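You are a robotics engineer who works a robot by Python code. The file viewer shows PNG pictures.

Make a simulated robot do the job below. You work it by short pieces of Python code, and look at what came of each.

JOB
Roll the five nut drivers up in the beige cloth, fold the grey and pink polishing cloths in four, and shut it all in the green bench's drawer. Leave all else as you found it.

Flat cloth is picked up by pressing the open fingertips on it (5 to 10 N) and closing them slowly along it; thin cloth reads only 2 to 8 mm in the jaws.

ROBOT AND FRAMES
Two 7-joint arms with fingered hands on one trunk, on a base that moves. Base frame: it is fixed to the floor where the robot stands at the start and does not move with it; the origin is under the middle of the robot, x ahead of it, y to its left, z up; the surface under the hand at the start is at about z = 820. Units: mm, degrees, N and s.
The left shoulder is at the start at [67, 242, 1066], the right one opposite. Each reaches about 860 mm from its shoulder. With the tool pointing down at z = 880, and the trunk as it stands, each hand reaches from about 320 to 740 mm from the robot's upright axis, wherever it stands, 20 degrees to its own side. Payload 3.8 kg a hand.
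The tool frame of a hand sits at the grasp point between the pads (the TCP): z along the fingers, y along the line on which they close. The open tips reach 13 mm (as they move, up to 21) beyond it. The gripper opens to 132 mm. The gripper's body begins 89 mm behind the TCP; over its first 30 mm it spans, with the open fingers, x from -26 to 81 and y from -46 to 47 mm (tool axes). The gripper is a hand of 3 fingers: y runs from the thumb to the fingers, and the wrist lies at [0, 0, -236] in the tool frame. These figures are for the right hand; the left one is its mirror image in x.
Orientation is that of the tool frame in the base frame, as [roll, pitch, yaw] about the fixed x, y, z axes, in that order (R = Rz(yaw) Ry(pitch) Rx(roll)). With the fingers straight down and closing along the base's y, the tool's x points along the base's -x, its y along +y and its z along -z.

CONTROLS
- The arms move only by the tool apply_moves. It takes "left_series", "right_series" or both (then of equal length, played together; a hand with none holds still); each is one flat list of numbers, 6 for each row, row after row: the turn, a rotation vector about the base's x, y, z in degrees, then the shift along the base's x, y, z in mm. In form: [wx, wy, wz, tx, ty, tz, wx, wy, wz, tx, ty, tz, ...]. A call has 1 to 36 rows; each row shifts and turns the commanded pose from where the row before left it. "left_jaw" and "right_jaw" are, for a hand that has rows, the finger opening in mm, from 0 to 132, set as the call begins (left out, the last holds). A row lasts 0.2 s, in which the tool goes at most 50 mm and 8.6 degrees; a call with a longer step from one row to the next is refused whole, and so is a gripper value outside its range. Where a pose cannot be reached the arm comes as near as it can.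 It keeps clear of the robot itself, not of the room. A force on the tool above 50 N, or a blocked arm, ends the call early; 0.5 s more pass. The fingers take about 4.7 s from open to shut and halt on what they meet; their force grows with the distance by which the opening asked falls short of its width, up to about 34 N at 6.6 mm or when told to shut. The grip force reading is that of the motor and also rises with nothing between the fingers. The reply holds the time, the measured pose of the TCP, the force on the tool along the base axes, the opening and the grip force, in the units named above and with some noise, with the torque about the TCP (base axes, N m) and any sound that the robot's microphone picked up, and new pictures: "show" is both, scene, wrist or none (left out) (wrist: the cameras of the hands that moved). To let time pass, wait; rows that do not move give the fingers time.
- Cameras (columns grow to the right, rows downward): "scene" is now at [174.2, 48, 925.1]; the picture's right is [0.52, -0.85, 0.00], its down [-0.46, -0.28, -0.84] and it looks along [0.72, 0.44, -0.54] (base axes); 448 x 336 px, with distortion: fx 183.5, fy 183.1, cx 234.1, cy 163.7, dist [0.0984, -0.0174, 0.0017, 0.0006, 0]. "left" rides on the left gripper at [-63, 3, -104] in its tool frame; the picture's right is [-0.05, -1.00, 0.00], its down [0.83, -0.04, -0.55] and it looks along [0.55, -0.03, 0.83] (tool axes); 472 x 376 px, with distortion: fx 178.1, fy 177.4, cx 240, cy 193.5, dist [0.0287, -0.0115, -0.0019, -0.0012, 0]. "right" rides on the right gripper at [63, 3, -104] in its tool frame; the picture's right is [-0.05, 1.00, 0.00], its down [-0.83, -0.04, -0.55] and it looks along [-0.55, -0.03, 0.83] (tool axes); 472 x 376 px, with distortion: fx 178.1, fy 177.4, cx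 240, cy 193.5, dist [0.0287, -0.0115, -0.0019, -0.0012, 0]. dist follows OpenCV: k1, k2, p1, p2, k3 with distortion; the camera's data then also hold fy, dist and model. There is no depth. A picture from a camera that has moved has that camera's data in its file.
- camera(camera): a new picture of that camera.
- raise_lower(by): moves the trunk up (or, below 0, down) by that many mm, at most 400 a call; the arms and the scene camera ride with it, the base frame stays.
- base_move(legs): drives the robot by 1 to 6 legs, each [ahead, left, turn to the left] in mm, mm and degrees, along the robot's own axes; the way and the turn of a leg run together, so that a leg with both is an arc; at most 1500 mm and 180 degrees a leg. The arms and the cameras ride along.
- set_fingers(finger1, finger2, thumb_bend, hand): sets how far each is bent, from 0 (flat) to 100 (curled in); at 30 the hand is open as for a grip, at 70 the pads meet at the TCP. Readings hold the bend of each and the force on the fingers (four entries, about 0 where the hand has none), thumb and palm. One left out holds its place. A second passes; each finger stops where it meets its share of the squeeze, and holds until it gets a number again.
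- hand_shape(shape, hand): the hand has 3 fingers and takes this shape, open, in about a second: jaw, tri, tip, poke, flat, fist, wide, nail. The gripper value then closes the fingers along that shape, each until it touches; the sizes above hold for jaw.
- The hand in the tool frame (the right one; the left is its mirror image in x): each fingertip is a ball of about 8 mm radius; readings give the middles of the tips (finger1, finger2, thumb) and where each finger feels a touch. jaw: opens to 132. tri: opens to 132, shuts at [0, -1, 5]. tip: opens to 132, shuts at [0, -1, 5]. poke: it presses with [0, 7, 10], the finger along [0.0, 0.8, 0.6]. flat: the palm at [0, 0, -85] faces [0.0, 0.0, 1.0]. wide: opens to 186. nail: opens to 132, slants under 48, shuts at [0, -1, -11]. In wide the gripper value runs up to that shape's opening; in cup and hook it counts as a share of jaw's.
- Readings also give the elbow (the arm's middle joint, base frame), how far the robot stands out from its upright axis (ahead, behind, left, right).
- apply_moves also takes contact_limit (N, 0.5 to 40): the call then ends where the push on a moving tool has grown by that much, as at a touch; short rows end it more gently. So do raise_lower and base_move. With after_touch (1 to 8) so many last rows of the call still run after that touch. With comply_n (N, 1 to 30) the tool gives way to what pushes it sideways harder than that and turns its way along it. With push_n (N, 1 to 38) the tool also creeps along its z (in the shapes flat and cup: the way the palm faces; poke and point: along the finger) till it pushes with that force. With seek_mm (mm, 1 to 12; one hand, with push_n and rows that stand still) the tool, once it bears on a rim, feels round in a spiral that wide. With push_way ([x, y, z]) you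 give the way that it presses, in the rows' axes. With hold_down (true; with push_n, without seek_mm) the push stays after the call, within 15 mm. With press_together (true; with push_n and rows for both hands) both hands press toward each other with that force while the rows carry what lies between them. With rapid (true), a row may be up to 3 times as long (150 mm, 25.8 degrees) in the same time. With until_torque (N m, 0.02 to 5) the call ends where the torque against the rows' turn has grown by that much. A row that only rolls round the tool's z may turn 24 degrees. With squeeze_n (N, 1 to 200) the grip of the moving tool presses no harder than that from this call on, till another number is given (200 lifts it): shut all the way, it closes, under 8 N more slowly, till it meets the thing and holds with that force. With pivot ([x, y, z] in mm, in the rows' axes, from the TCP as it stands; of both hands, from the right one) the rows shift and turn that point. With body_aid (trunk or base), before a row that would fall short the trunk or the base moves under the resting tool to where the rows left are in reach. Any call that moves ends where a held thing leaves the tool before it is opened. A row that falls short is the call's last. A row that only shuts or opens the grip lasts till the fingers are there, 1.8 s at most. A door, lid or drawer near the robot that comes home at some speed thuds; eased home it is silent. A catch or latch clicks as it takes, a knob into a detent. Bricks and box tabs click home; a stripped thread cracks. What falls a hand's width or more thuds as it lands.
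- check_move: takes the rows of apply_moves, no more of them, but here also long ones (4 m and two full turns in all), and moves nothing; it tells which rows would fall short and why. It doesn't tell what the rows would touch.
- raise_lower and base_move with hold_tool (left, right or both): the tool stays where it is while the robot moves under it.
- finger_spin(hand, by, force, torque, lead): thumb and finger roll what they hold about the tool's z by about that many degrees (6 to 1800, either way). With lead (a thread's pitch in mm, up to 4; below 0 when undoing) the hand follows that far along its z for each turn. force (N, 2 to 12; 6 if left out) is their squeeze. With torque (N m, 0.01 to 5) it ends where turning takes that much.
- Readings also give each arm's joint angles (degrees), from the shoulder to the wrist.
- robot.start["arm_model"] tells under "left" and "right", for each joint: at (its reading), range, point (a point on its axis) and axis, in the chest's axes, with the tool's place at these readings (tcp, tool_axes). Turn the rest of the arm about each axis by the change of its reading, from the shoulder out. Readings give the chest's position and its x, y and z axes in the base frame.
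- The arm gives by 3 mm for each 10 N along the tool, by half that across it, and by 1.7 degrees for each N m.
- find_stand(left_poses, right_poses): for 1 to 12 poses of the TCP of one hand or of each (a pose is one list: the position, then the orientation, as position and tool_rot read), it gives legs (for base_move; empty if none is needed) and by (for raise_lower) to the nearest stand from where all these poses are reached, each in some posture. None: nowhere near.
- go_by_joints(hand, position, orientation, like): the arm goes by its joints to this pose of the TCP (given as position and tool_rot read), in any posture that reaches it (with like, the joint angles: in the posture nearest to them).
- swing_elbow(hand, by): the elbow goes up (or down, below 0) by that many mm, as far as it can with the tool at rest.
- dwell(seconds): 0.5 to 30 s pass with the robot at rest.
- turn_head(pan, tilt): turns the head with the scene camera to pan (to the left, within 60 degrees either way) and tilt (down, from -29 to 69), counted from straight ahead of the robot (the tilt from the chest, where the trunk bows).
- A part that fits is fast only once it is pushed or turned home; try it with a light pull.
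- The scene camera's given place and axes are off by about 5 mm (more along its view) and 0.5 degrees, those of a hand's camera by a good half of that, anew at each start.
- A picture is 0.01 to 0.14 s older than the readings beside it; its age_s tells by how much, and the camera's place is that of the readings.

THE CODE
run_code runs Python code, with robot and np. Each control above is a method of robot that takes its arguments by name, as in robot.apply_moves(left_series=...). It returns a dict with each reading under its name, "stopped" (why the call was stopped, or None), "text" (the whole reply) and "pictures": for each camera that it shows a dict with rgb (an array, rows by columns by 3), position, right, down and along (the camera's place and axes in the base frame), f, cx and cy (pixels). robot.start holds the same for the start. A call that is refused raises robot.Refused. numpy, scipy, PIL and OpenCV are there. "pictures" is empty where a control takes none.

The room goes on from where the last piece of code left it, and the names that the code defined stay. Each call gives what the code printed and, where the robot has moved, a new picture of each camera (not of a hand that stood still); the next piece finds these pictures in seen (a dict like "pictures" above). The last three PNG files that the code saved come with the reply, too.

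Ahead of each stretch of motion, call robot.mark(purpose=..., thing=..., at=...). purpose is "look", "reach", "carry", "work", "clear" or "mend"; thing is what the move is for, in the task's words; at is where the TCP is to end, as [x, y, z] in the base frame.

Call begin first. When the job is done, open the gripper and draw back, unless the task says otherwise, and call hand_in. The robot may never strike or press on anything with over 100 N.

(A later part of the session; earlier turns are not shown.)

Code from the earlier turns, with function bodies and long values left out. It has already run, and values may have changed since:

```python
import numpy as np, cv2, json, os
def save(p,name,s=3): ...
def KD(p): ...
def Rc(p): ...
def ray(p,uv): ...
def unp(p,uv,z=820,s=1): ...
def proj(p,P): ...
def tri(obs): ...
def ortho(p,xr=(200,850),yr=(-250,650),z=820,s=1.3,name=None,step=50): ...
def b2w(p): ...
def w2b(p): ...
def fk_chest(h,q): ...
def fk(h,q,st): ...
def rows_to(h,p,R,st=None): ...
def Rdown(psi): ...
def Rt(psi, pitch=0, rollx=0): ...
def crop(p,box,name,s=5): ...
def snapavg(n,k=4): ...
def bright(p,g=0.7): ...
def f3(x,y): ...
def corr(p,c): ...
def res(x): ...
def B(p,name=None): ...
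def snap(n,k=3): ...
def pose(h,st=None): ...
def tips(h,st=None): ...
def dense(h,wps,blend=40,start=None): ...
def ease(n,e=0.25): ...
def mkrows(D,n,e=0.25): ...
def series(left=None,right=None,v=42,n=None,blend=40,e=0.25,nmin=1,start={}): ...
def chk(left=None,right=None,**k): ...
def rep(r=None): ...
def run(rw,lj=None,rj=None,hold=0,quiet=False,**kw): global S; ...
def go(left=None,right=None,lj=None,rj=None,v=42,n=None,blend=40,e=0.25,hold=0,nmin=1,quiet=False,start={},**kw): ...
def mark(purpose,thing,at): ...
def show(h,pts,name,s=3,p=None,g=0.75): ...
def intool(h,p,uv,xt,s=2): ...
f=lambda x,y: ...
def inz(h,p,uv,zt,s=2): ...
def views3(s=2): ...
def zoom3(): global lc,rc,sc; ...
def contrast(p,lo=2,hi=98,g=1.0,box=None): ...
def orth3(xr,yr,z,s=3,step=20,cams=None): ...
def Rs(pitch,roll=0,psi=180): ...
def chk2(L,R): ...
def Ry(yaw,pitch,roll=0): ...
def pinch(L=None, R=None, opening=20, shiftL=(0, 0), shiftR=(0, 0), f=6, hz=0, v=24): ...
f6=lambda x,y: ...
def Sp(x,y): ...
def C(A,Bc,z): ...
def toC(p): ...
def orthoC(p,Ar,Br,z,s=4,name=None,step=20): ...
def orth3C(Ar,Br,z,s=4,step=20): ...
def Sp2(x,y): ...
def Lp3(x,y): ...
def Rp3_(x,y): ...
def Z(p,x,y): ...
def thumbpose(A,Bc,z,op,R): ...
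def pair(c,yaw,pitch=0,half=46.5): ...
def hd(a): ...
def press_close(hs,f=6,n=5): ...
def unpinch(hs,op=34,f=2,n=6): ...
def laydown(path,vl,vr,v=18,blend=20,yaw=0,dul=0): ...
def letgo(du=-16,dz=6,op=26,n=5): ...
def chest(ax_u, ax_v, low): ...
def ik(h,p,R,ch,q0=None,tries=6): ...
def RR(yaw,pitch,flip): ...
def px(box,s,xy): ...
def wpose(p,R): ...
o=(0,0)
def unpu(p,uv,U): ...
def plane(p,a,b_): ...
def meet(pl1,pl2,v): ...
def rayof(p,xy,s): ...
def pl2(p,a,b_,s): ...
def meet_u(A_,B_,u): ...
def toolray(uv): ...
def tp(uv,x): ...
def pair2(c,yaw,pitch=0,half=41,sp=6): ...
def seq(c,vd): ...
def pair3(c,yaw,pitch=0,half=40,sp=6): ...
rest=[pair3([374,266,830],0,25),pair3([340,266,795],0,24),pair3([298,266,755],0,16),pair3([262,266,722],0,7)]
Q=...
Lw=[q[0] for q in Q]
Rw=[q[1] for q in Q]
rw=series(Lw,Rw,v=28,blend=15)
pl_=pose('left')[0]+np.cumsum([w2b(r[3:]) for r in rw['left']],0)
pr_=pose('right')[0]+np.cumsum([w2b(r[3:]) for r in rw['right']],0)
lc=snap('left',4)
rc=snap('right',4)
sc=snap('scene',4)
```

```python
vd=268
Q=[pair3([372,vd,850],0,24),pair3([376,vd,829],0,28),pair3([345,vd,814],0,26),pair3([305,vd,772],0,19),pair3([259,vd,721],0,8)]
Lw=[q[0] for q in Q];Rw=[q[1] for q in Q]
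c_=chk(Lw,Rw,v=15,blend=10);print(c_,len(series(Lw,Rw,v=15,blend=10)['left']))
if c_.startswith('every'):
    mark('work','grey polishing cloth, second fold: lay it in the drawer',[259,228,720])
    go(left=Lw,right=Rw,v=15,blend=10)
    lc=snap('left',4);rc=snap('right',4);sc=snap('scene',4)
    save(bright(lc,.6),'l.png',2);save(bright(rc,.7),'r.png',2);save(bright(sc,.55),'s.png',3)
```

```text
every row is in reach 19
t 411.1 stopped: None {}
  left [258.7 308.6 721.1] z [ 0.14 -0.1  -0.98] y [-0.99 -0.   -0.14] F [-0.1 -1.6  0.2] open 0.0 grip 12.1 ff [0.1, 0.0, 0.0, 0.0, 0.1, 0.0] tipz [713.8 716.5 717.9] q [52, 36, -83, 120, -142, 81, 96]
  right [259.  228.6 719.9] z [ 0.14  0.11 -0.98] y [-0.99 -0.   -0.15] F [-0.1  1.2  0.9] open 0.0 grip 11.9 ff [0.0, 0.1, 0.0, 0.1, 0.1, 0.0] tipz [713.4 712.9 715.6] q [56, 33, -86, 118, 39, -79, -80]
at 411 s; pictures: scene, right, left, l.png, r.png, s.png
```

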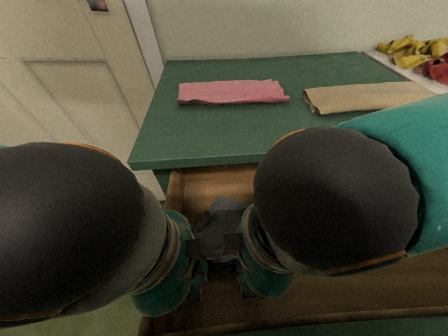

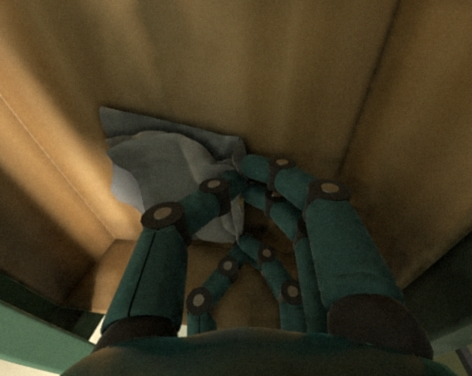

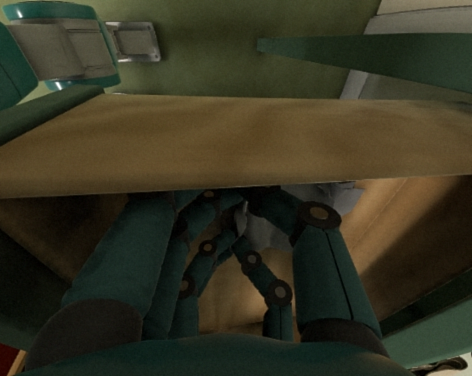

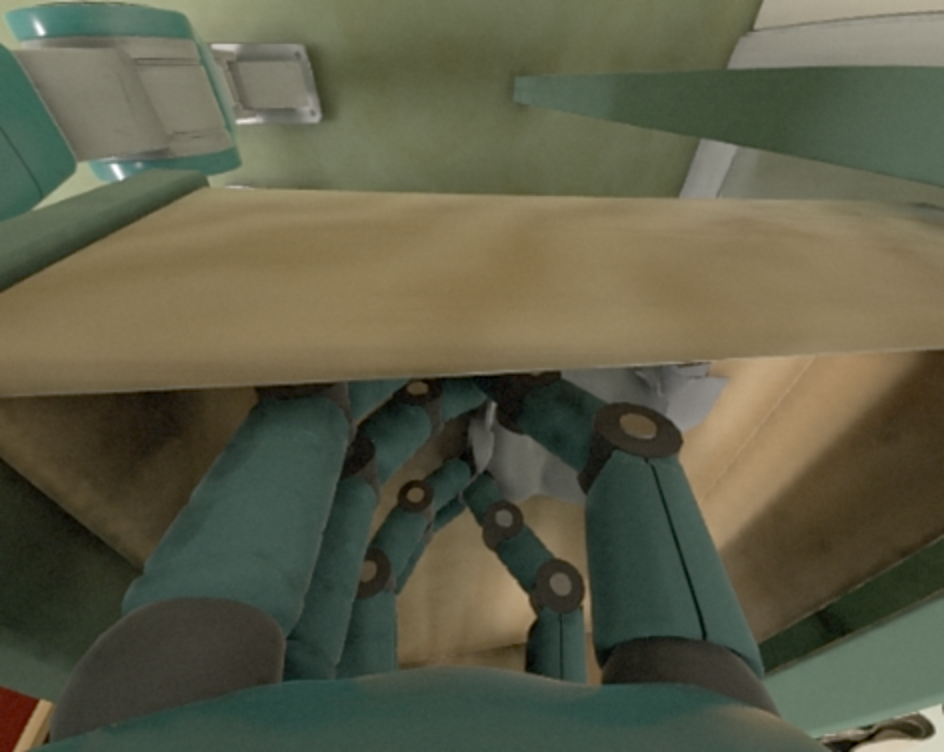

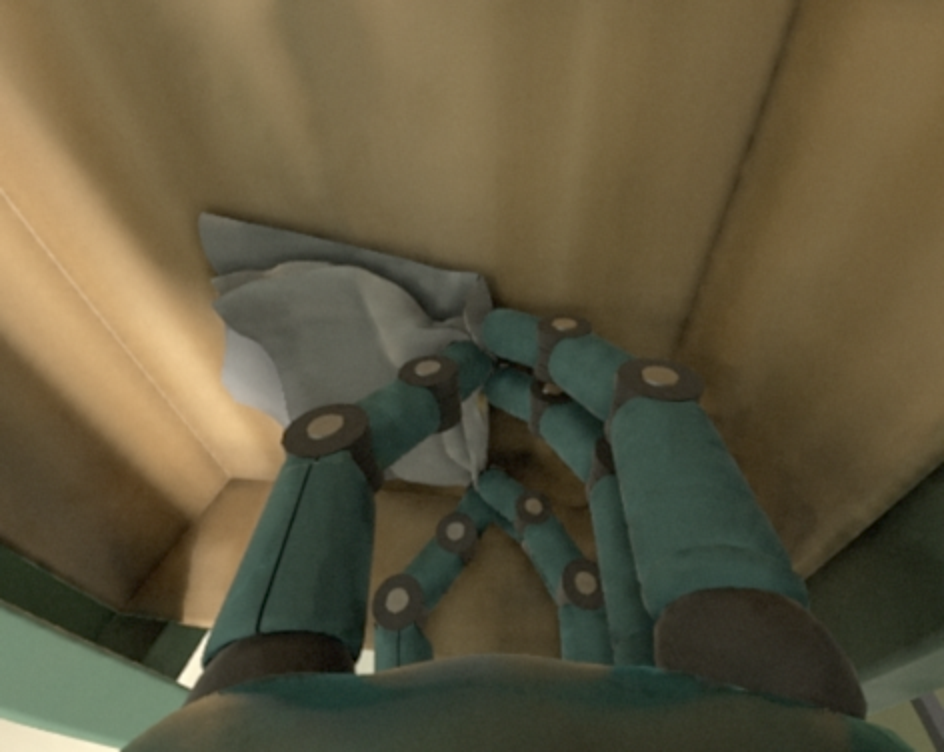

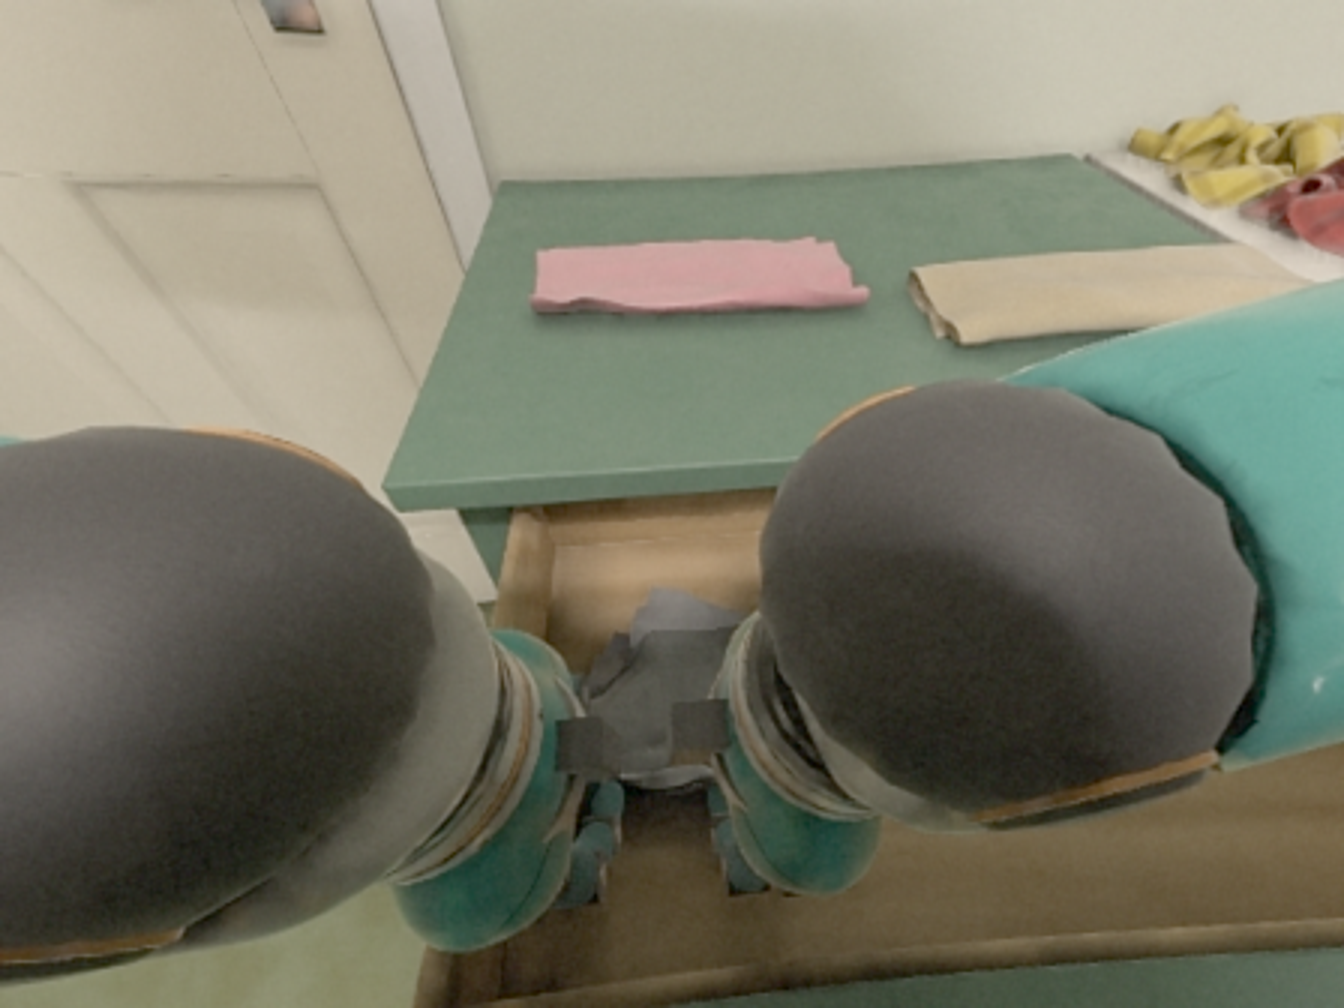

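```python
ortho(contrast(rc,g=.7),(200,450),(140,360),z=703,s=4,name='o_r.png',step=20)
crop(contrast(rc,g=.7),(90,90,290,260),'r.png',6)
crop(contrast(lc,g=.6),(220,160,380,270),'l.png',7)
```

```text
at 411 s; pictures: o_r.png, r.png, l.png
```

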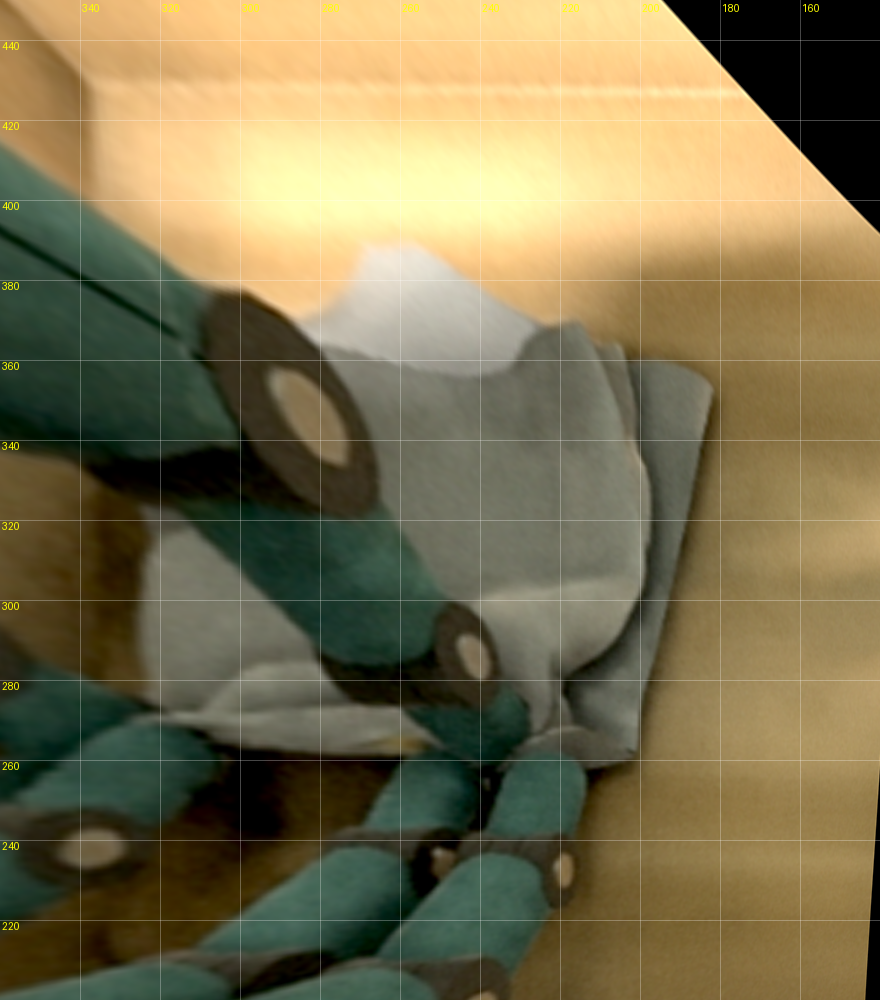

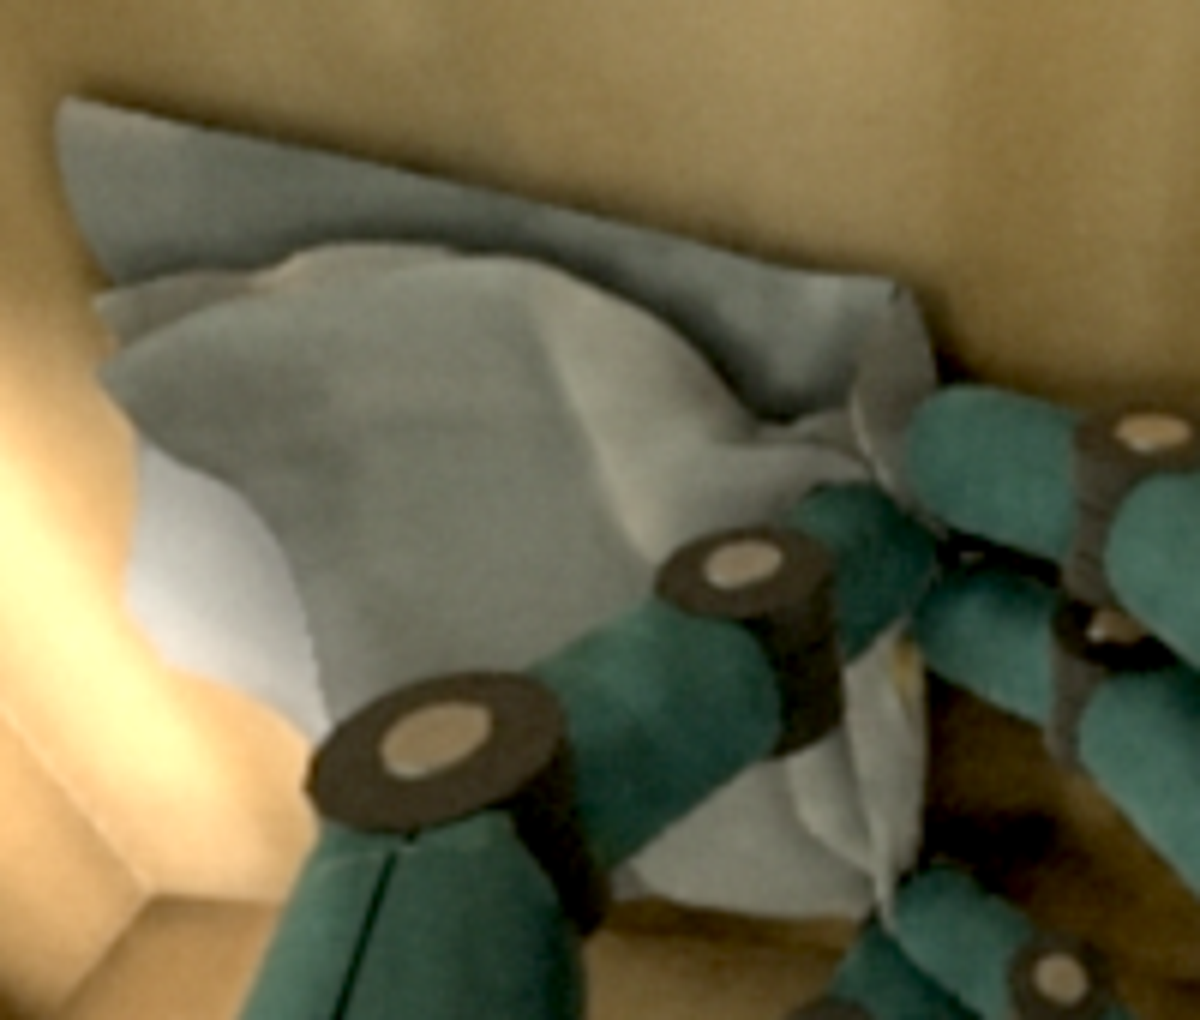

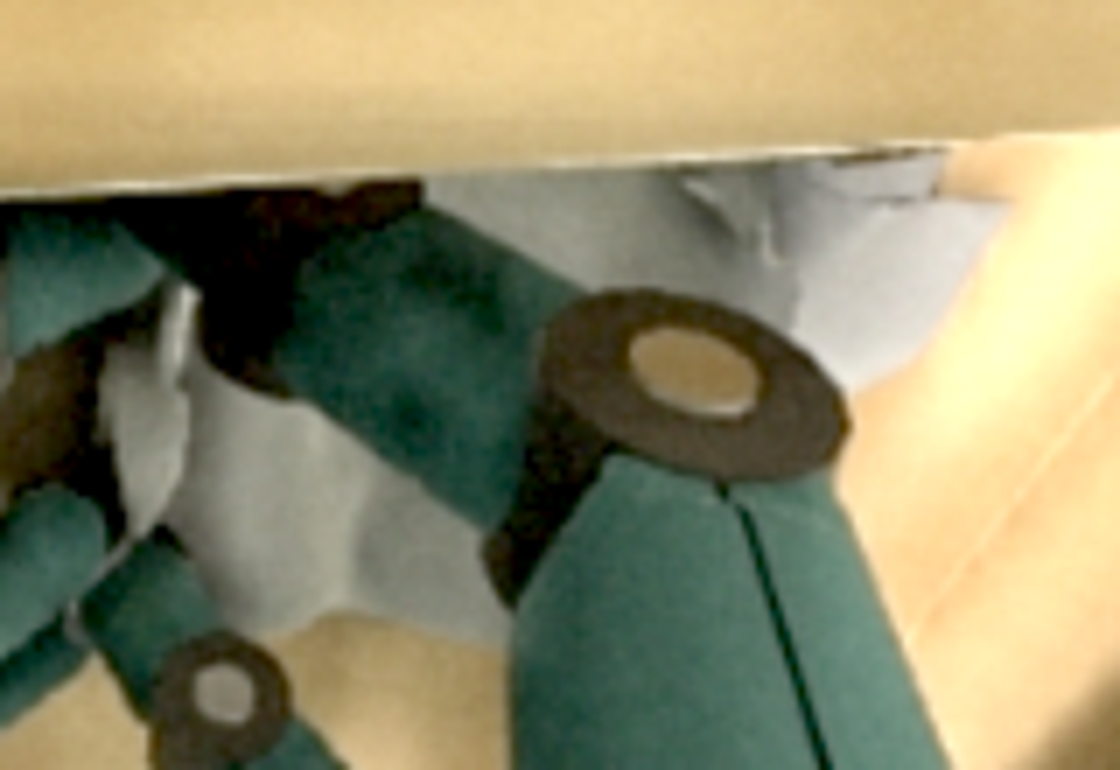

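```python
ortho(contrast(lc,g=.6),(200,450),(140,360),z=700,s=4,name='o_l.png',step=20)
ortho(contrast(sc,g=.6),(200,450),(140,360),z=700,s=4,name='o_s.png',step=20)
crop(contrast(sc,g=.55),(175,180,265,280),'s.png',10)
for h in('left','right'):
    p,R=pose(h); print(((tips(h)-p)@R).round(1).tolist())
```

```text
[[-12.2, 4.8, 5.5], [13.0, 1.3, 5.8], [-0.3, -6.4, 4.1]]
[[11.7, 6.8, 4.3], [-11.4, 7.6, 7.2], [-0.1, -5.8, 5.2]]
at 411 s; pictures: o_l.png, o_s.png, s.png
```

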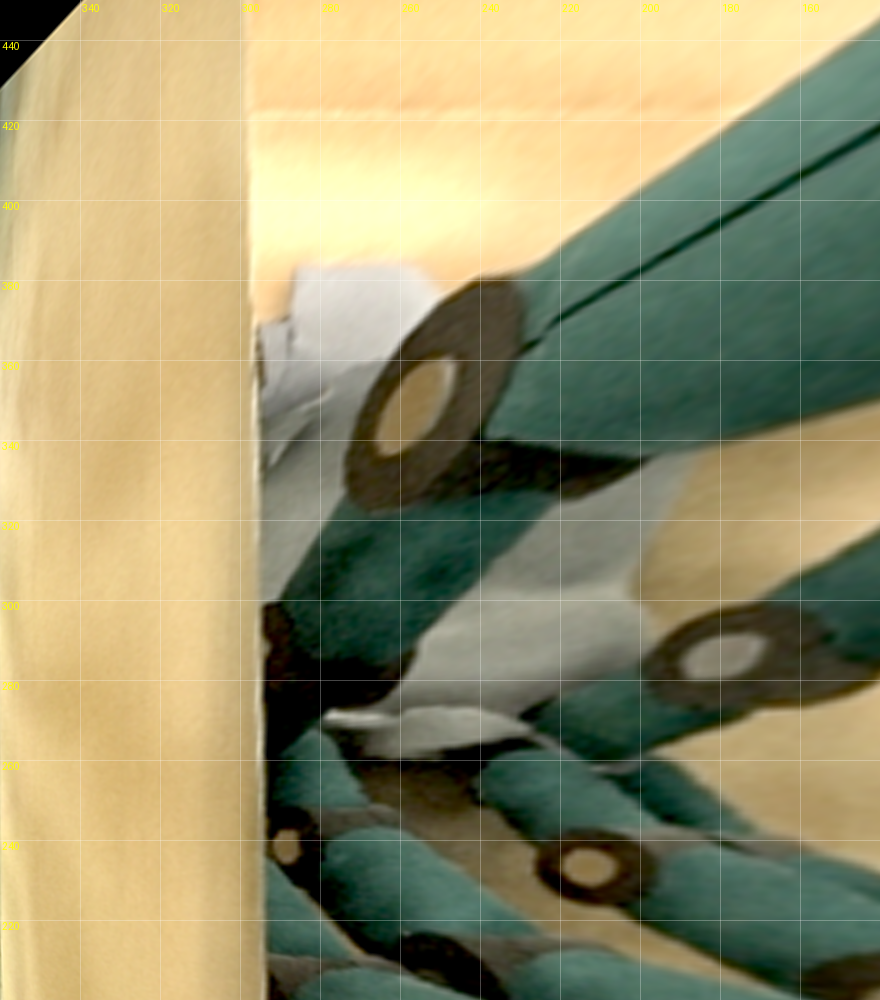

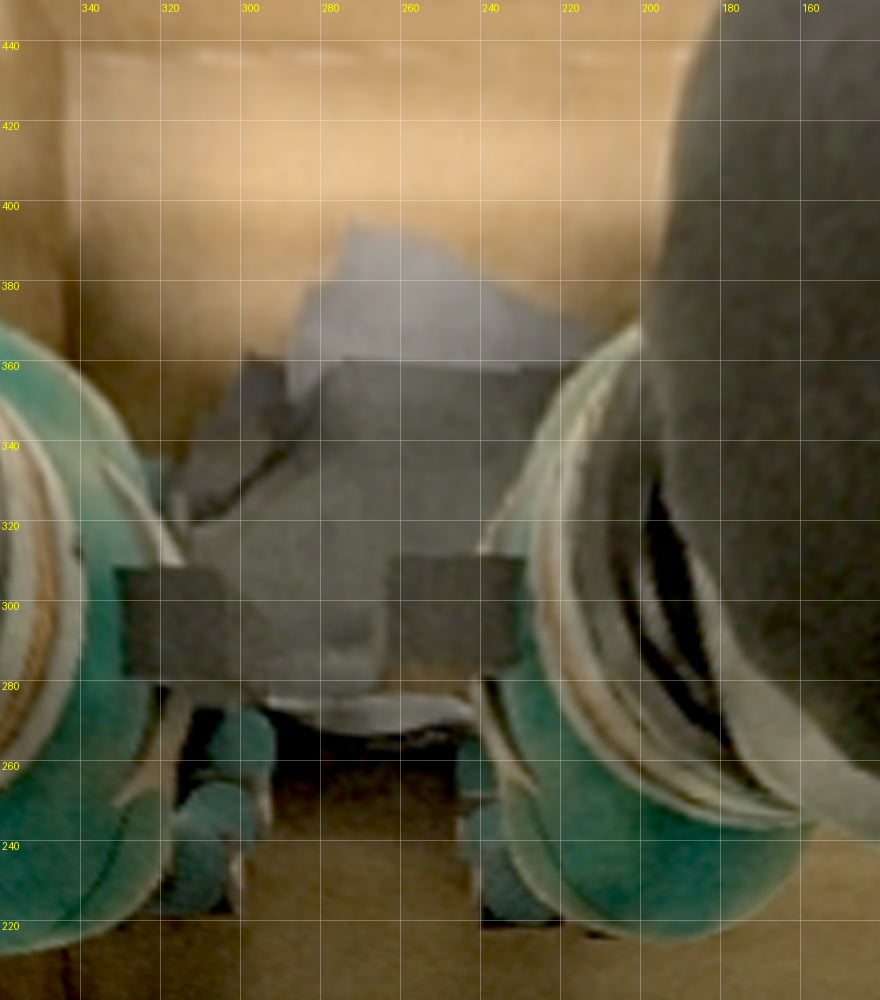

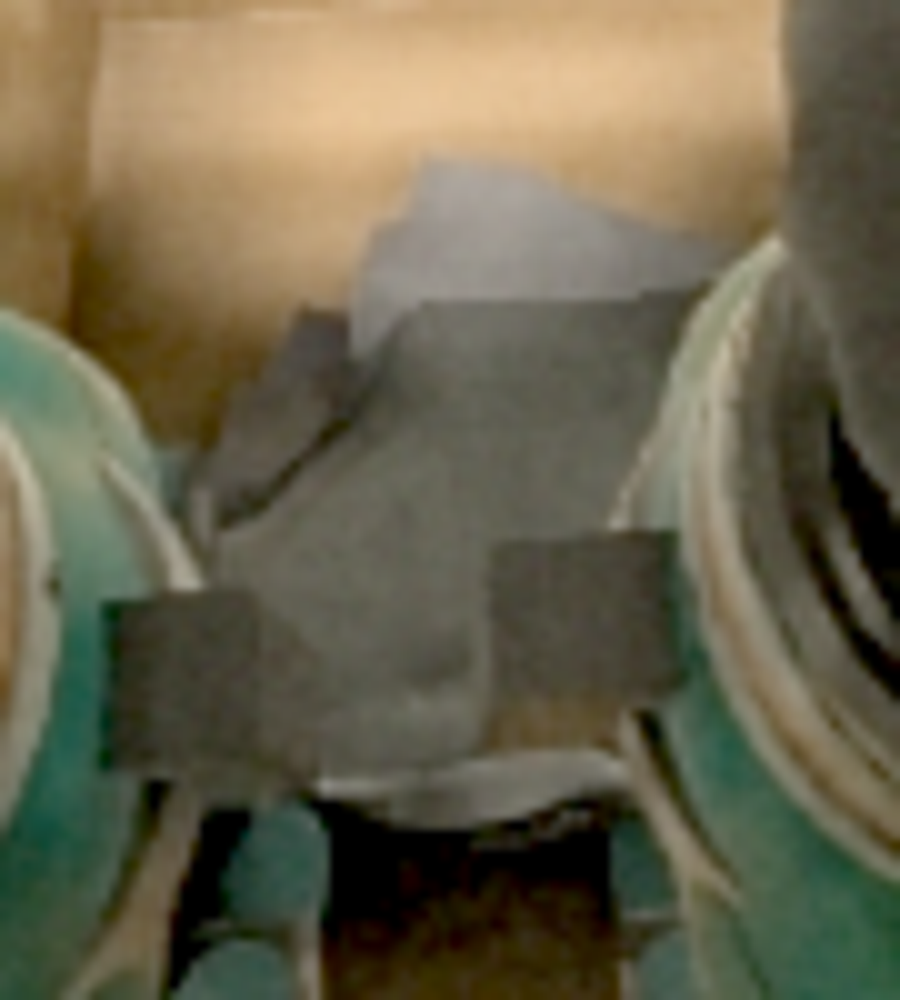

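```python
Q=[pair3([246,vd,724],0,-8)]
Lw=[q[0] for q in Q];Rw=[q[1] for q in Q]
rw=series(Lw,Rw,n=5,e=0.05)
Q2=[pair3([246,vd,724],0,-8),pair3([250,vd,770],0,-4),pair3([300,vd-10,850],0,0,half=48)]
print(chk2([q[0] for q in Q2],[q[1] for q in Q2])[0])
mark('clear','grey polishing cloth, let the fold go',[246,228,724])
run(rw,lj=22,rj=22)
lc=snap('left',4);rc=snap('right',4);sc=snap('scene',4)
crop(contrast(rc,g=.7),(70,70,330,280),'r.png',5)
```

```text
every row is in reach
t 412.7 stopped: None {}
  left [246.6 308.3 725.4] z [-0.14 -0.11 -0.98] y [-0.99 -0.    0.14] F [-0.1 -0.3  0.4] open 24.1 grip 0.1 ff [0.0, 0.0, 0.0, 0.0, 0.0, 0.0] tipz [722.1 724.4 718.5] q [54, 36, -77, 112, -120, 79, 87]
  right [246.2 227.4 722.7] z [-0.14  0.1  -0.98] y [-0.99 -0.    0.14] F [-0.1  0.2 -0.2] open 22.5 grip 0.1 ff [0.1, 0.1, 0.1, 0.0, 0.0, 0.1] tipz [719.8 721.3 715.5] q [58, 34, -82, 111, 62, -76, -91]
at 413 s; pictures: scene, right, left, r.png
```

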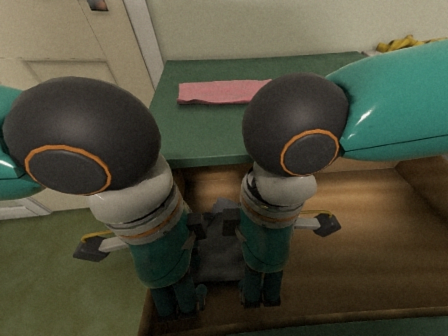

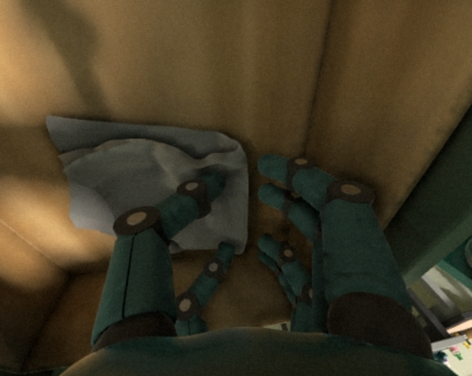

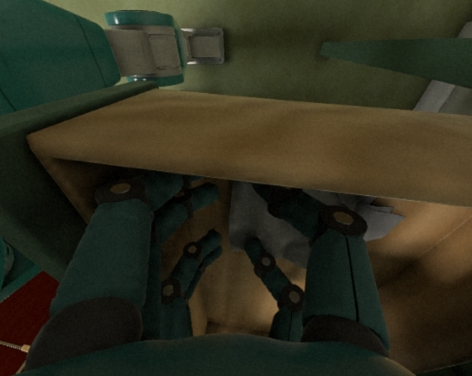

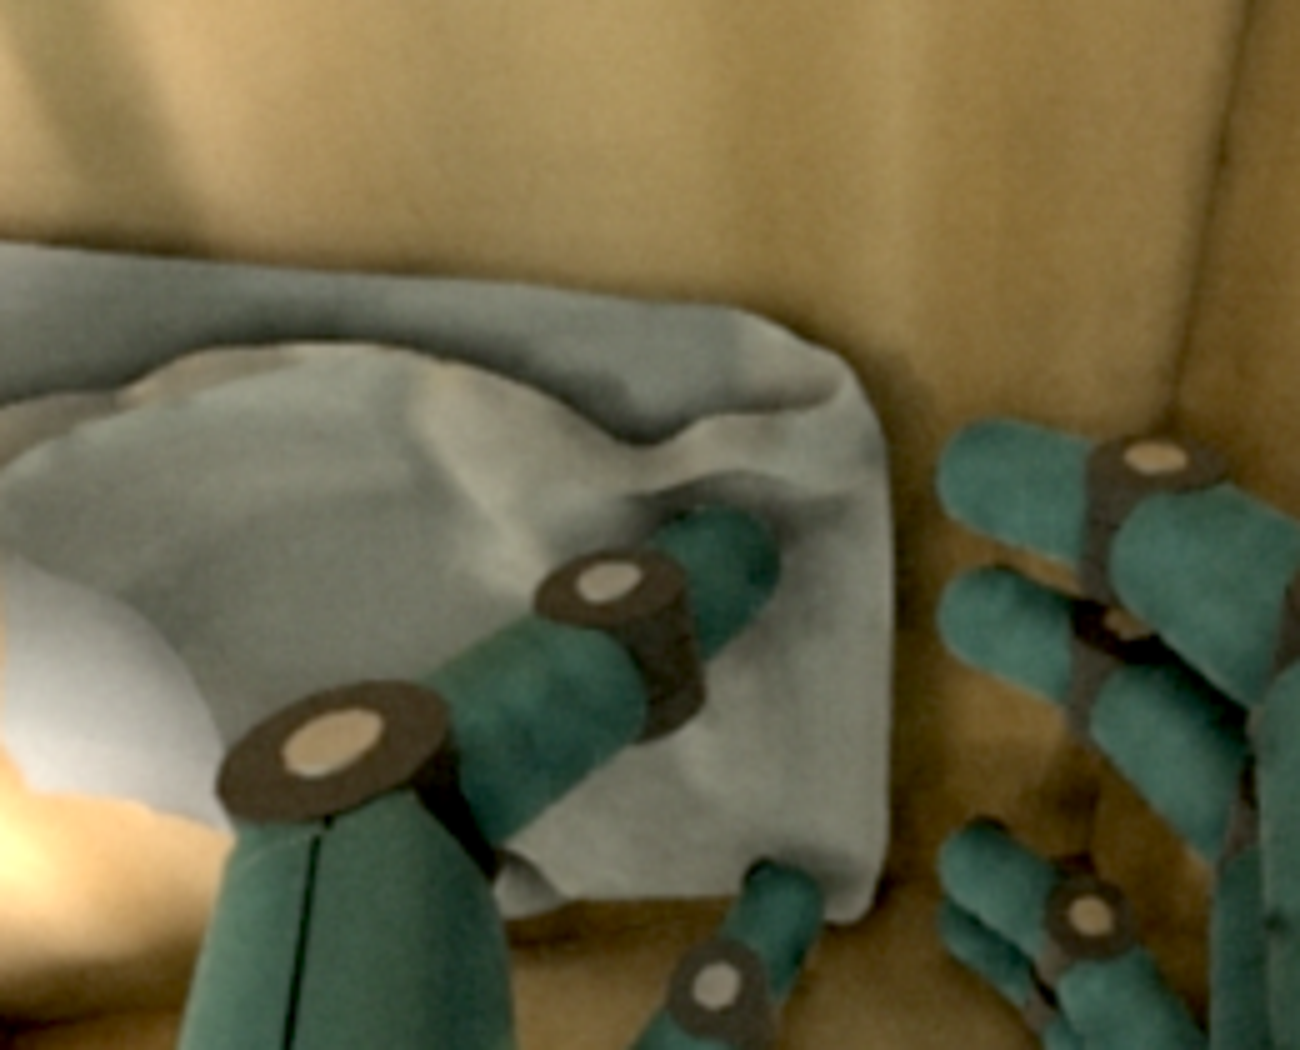

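```python
a=pair3([250,vd,768],0,-4)
Lw=[a[0],([300,345,850],Ry(-8,0,-4)),([345,385,885],Ry(-25,0,-2))]
Rw=[a[1],([290,195,850],Ry(-8,0,4)),([330,150,885],Ry(-25,0,2))]
c_=chk(Lw,Rw,v=35,blend=20);print(c_)
if c_.startswith('every'):
    mark('clear','grey polishing cloth',[330,150,885])
    go(left=Lw,right=Rw,lj=32,rj=32,v=35,blend=20)
    lc=snap('left',4);rc=snap('right',4);sc=snap('scene',4)
    for n,p in zip('lrs',(lc,rc,sc)): ortho(contrast(p,g=.6),(200,450),(140,360),z=703,s=4,name='o_'+n+'.png',step=20)
```

```text
every row is in reach
t 414.8 stopped: None {}
  left [344.4 384.5 885.4] z [-0.01 -0.03 -1.  ] y [-0.91  0.42  0.  ] F [-0.3 -0.6  0.4] open 33.5 grip 0.1 ff [0.1, 0.0, 0.0, 0.0, 0.0, 0.0] tipz [879.3 880.7 881.1] q [71, 52, -67, 120, -101, 88, 55]
  right [329.5 149.7 885.6] z [ 0.01  0.03 -1.  ] y [-0.91  0.42  0.  ] F [-0.2  0.3 -0.2] open 31.9 grip 0.1 ff [0.0, 0.0, 0.0, 0.1, 0.0, 0.0] tipz [879.9 881.1 882. ] q [69, 50, -66, 123, 76, -90, -70]
at 415 s; pictures: scene, right, left, o_l.png, o_r.png, o_s.png
```

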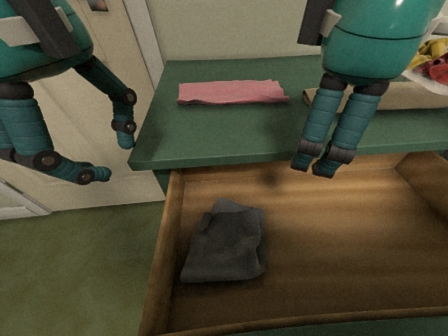

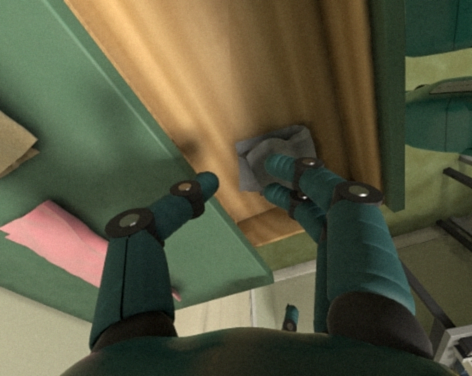

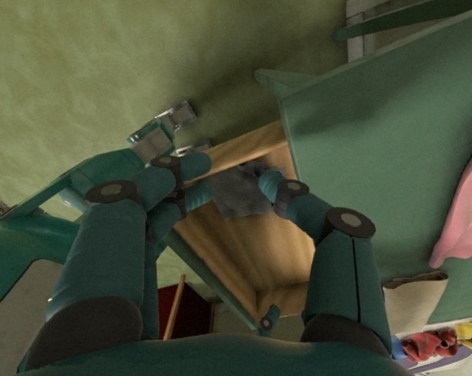

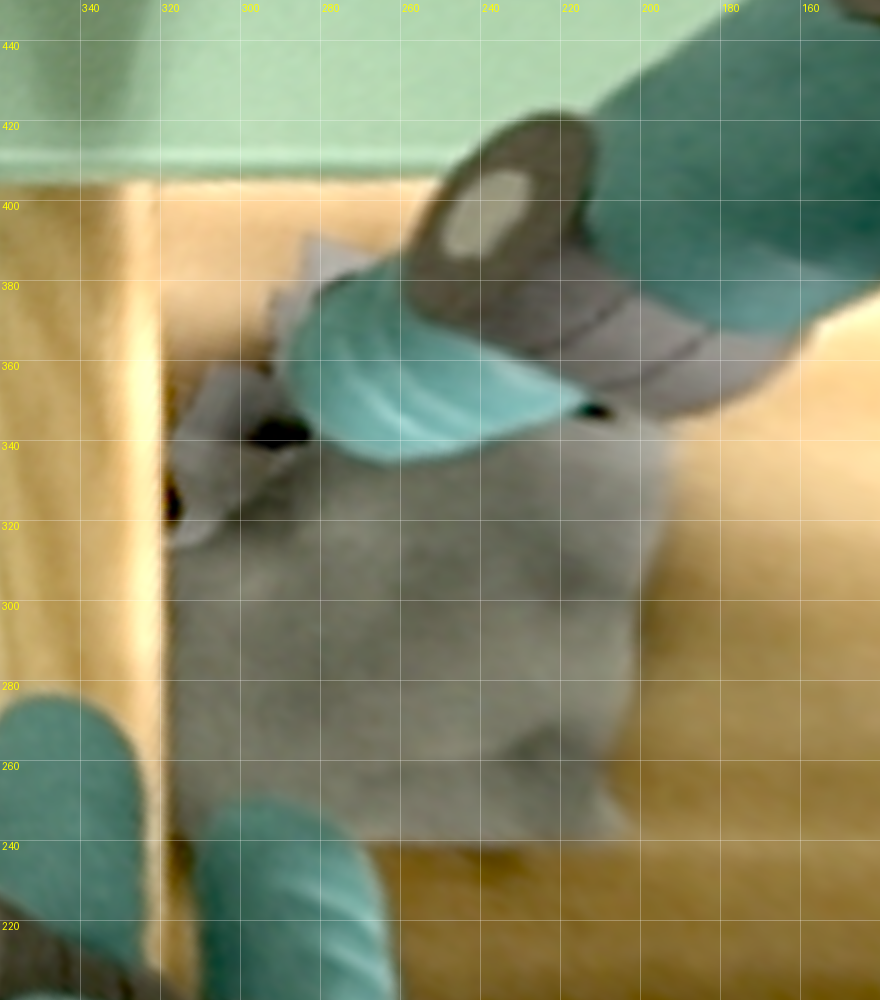

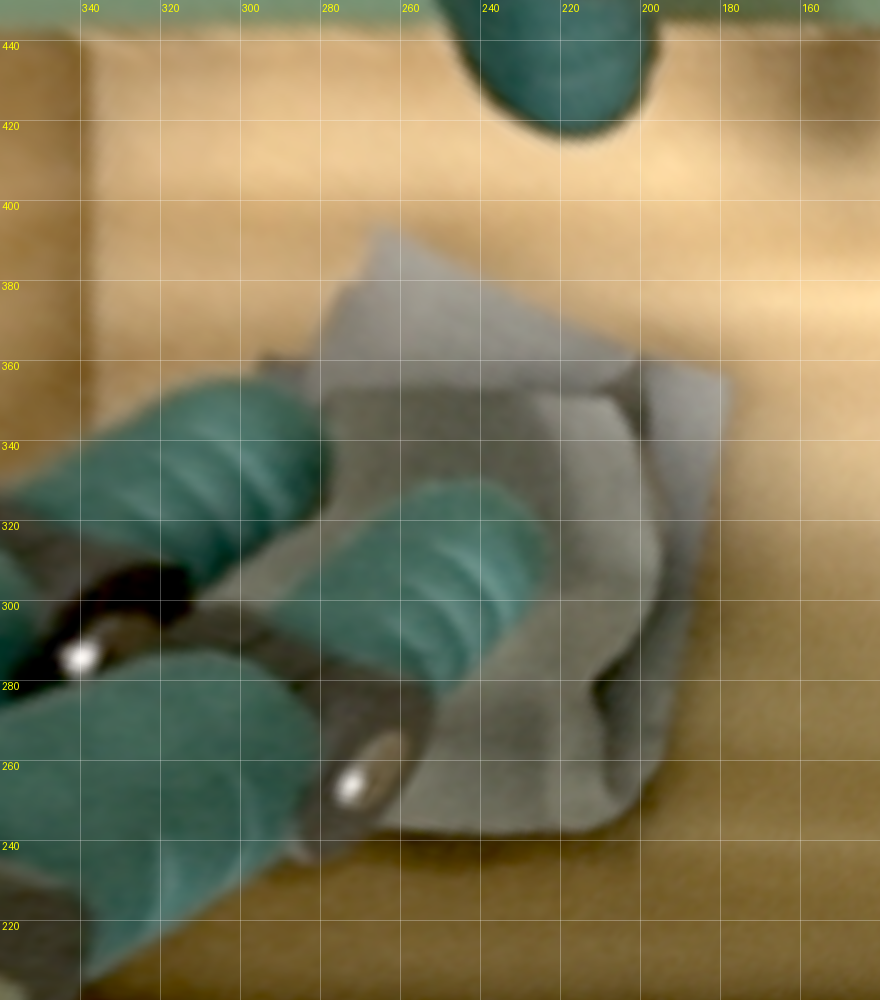

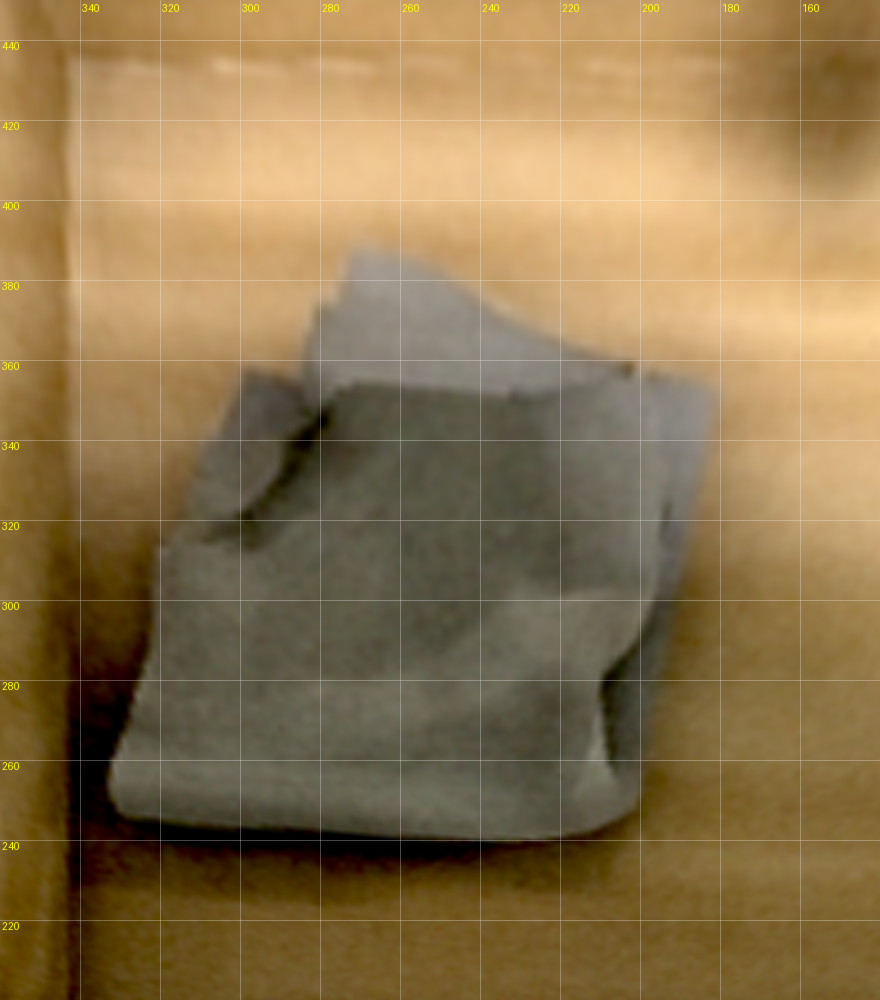

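```python
grey_pics=(lc,rc,sc)
Lp,Rp=pair3([613,225,834],-90); Lq,Rq=pair3([613,225,892],-90); Lr,Rr=pair3([590,228,965],-90)
r=robot.find_stand(left_poses=[wpose(*Lp),wpose(*Lq),wpose(*Lr)],right_poses=[wpose(*Rp),wpose(*Rq),wpose(*Rr)]); print(r['text'].split('\n')[:3])
for low in (0,60,104,140):
    ch=chest(-14.5,258.4,low)
    print(low,[ik('left',*P,ch,q0=[86,5,-69,35,-99,86,-49]) for P in (Lp,Lq,Lr)],[ik('right',*P,ch,q0=[66,28,-61,93,59,-93,-14])[0] for P in (Rp,Rq,Rr)])
ortho(contrast(sc,g=.9),(520,720),(70,390),z=822,s=3.2,name='o_s.png',step=20)
crop(bright(rc,.6),(330,0,472,200),'r.png',5)
```

```text
['legs: [[75.0, 0.0, 0.0], [0.0, 0.0, -15.0]]', 'by: -100.0']
0 [(np.float64(72.1), [91, 0, -84, 11, -82, 68, -62]), (np.float64(66.2), [96, 1, -82, 11, -82, 74, -62]), (np.float64(48.9), [103, 3, -95, 11, -66, 82, -62])] [np.float64(0.0), np.float64(0.0), np.float64(0.0)]
60 [(np.float64(43.0), [108, -6, 88, 11, 110, 82, -72]), (np.float64(40.9), [113, 5, -88, 11, 107, -84, 119]), (np.float64(28.6), [120, 7, -89, 11, -70, 93, -61])] [np.float64(0.0), np.float64(0.2), np.float64(0.0)]
104 [(np.float64(25.1), [120, 7, -87, 11, -76, 87, -61]), (np.float64(25.8), [125, 8, -87, 11, -74, 92, -60]), (np.float64(17.2), [131, 9, -80, 11, -78, 101, -59])] [np.float64(0.1), np.float64(0.0), np.float64(0.0)]
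140 [(np.float64(12.6), [131, -2, 96, 11, -78, -96, 109]), (np.float64(15.6), [135, 10, -86, 11, 105, -98, 120]), (np.float64(10.1), [142, 1, 86, 11, 113, 109, -70])] [np.float64(0.0), np.float64(0.0), np.float64(0.0)]
at 415 s; pictures: scene, o_s.png, r.png
```

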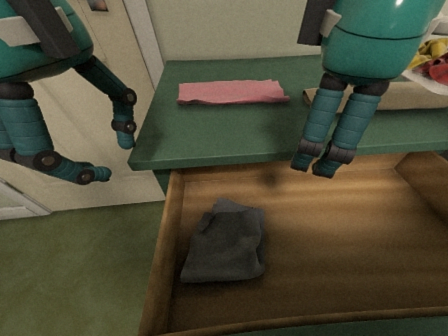

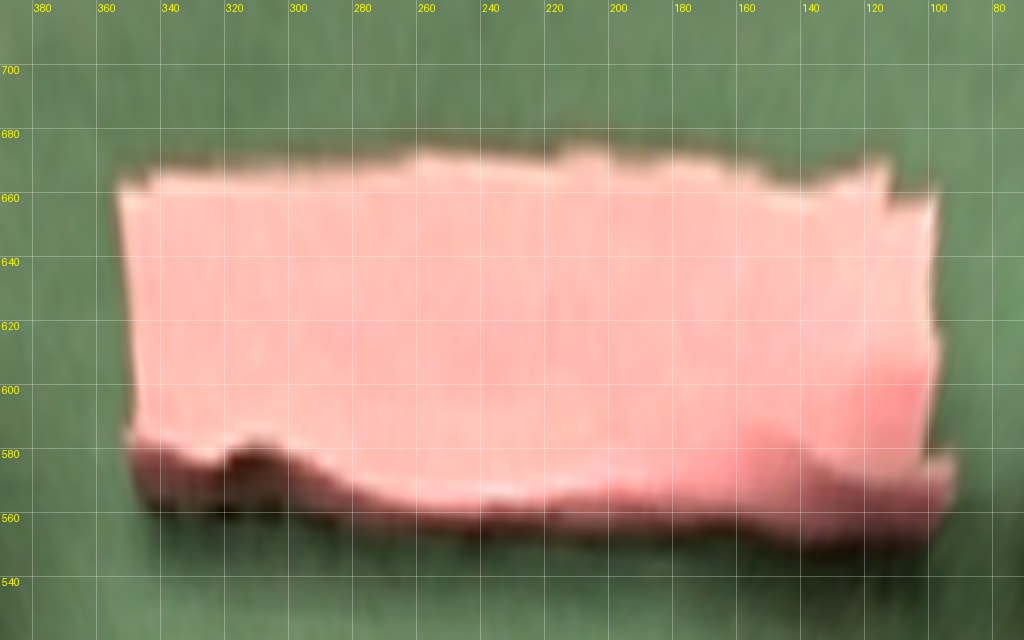

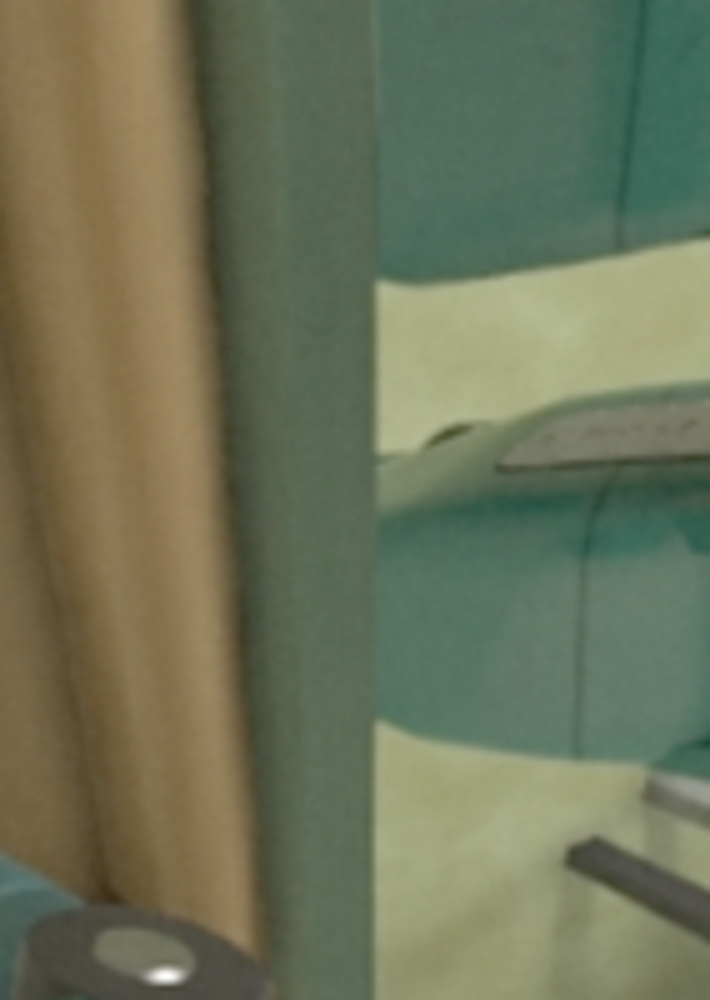

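```python
RRp=Ry(-90,-2.5,10); RLp=Ry(-90,-1.5,-4)
Rw=[([450,190,905],Ry(-60,0,6)),([566,225,880],RRp)]
Lw=[([470,420,915],Ry(-65,0,-3)),([520,415,920],RLp)]
c_=chk(Lw,Rw,v=40,blend=30);print(c_)
print(chk2([Lw[1]]*3,[Rw[1],([572,225,834],RRp),([436,225,834],RRp)])[0])
if c_.startswith('every'):
    mark('reach','pink polishing cloth, middle of its fold',[571,225,835])
    go(left=Lw,right=Rw,lj=48,rj=48,v=40,blend=30)
    lc=snap('left',4);rc=snap('right',4);sc=snap('scene',4)
    orth3((520,720),(70,390),823,s=3.2,step=20)
```

```text
every row is in reach
every row is in reach
t 417.5 stopped: None {}
  left [519.9 415.7 919.3] z [-0.07  0.02 -1.  ] y [-0.    1.    0.02] F [-0.3 -0.2  0.1] open 48.8 grip 0.0 ff [0.0, 0.0, 0.1, 0.0, 0.0, 0.0] tipz [914.6 915.7 914.6] q [83, 41, -68, 72, -93, 92, -42]
  right [565.8 225.5 880.4] z [ 0.17  0.05 -0.98] y [-0.    1.    0.05] F [-0.5  0.5 -0.2] open 47.3 grip 0.0 ff [0.1, 0.0, 0.1, 0.0, 0.0, 0.1] tipz [875.3 878.7 875.4] q [79, 25, -61, 65, 67, -83, -37]
at 417 s; pictures: scene, right, left, o_l.png, o_r.png, o_s.png
```

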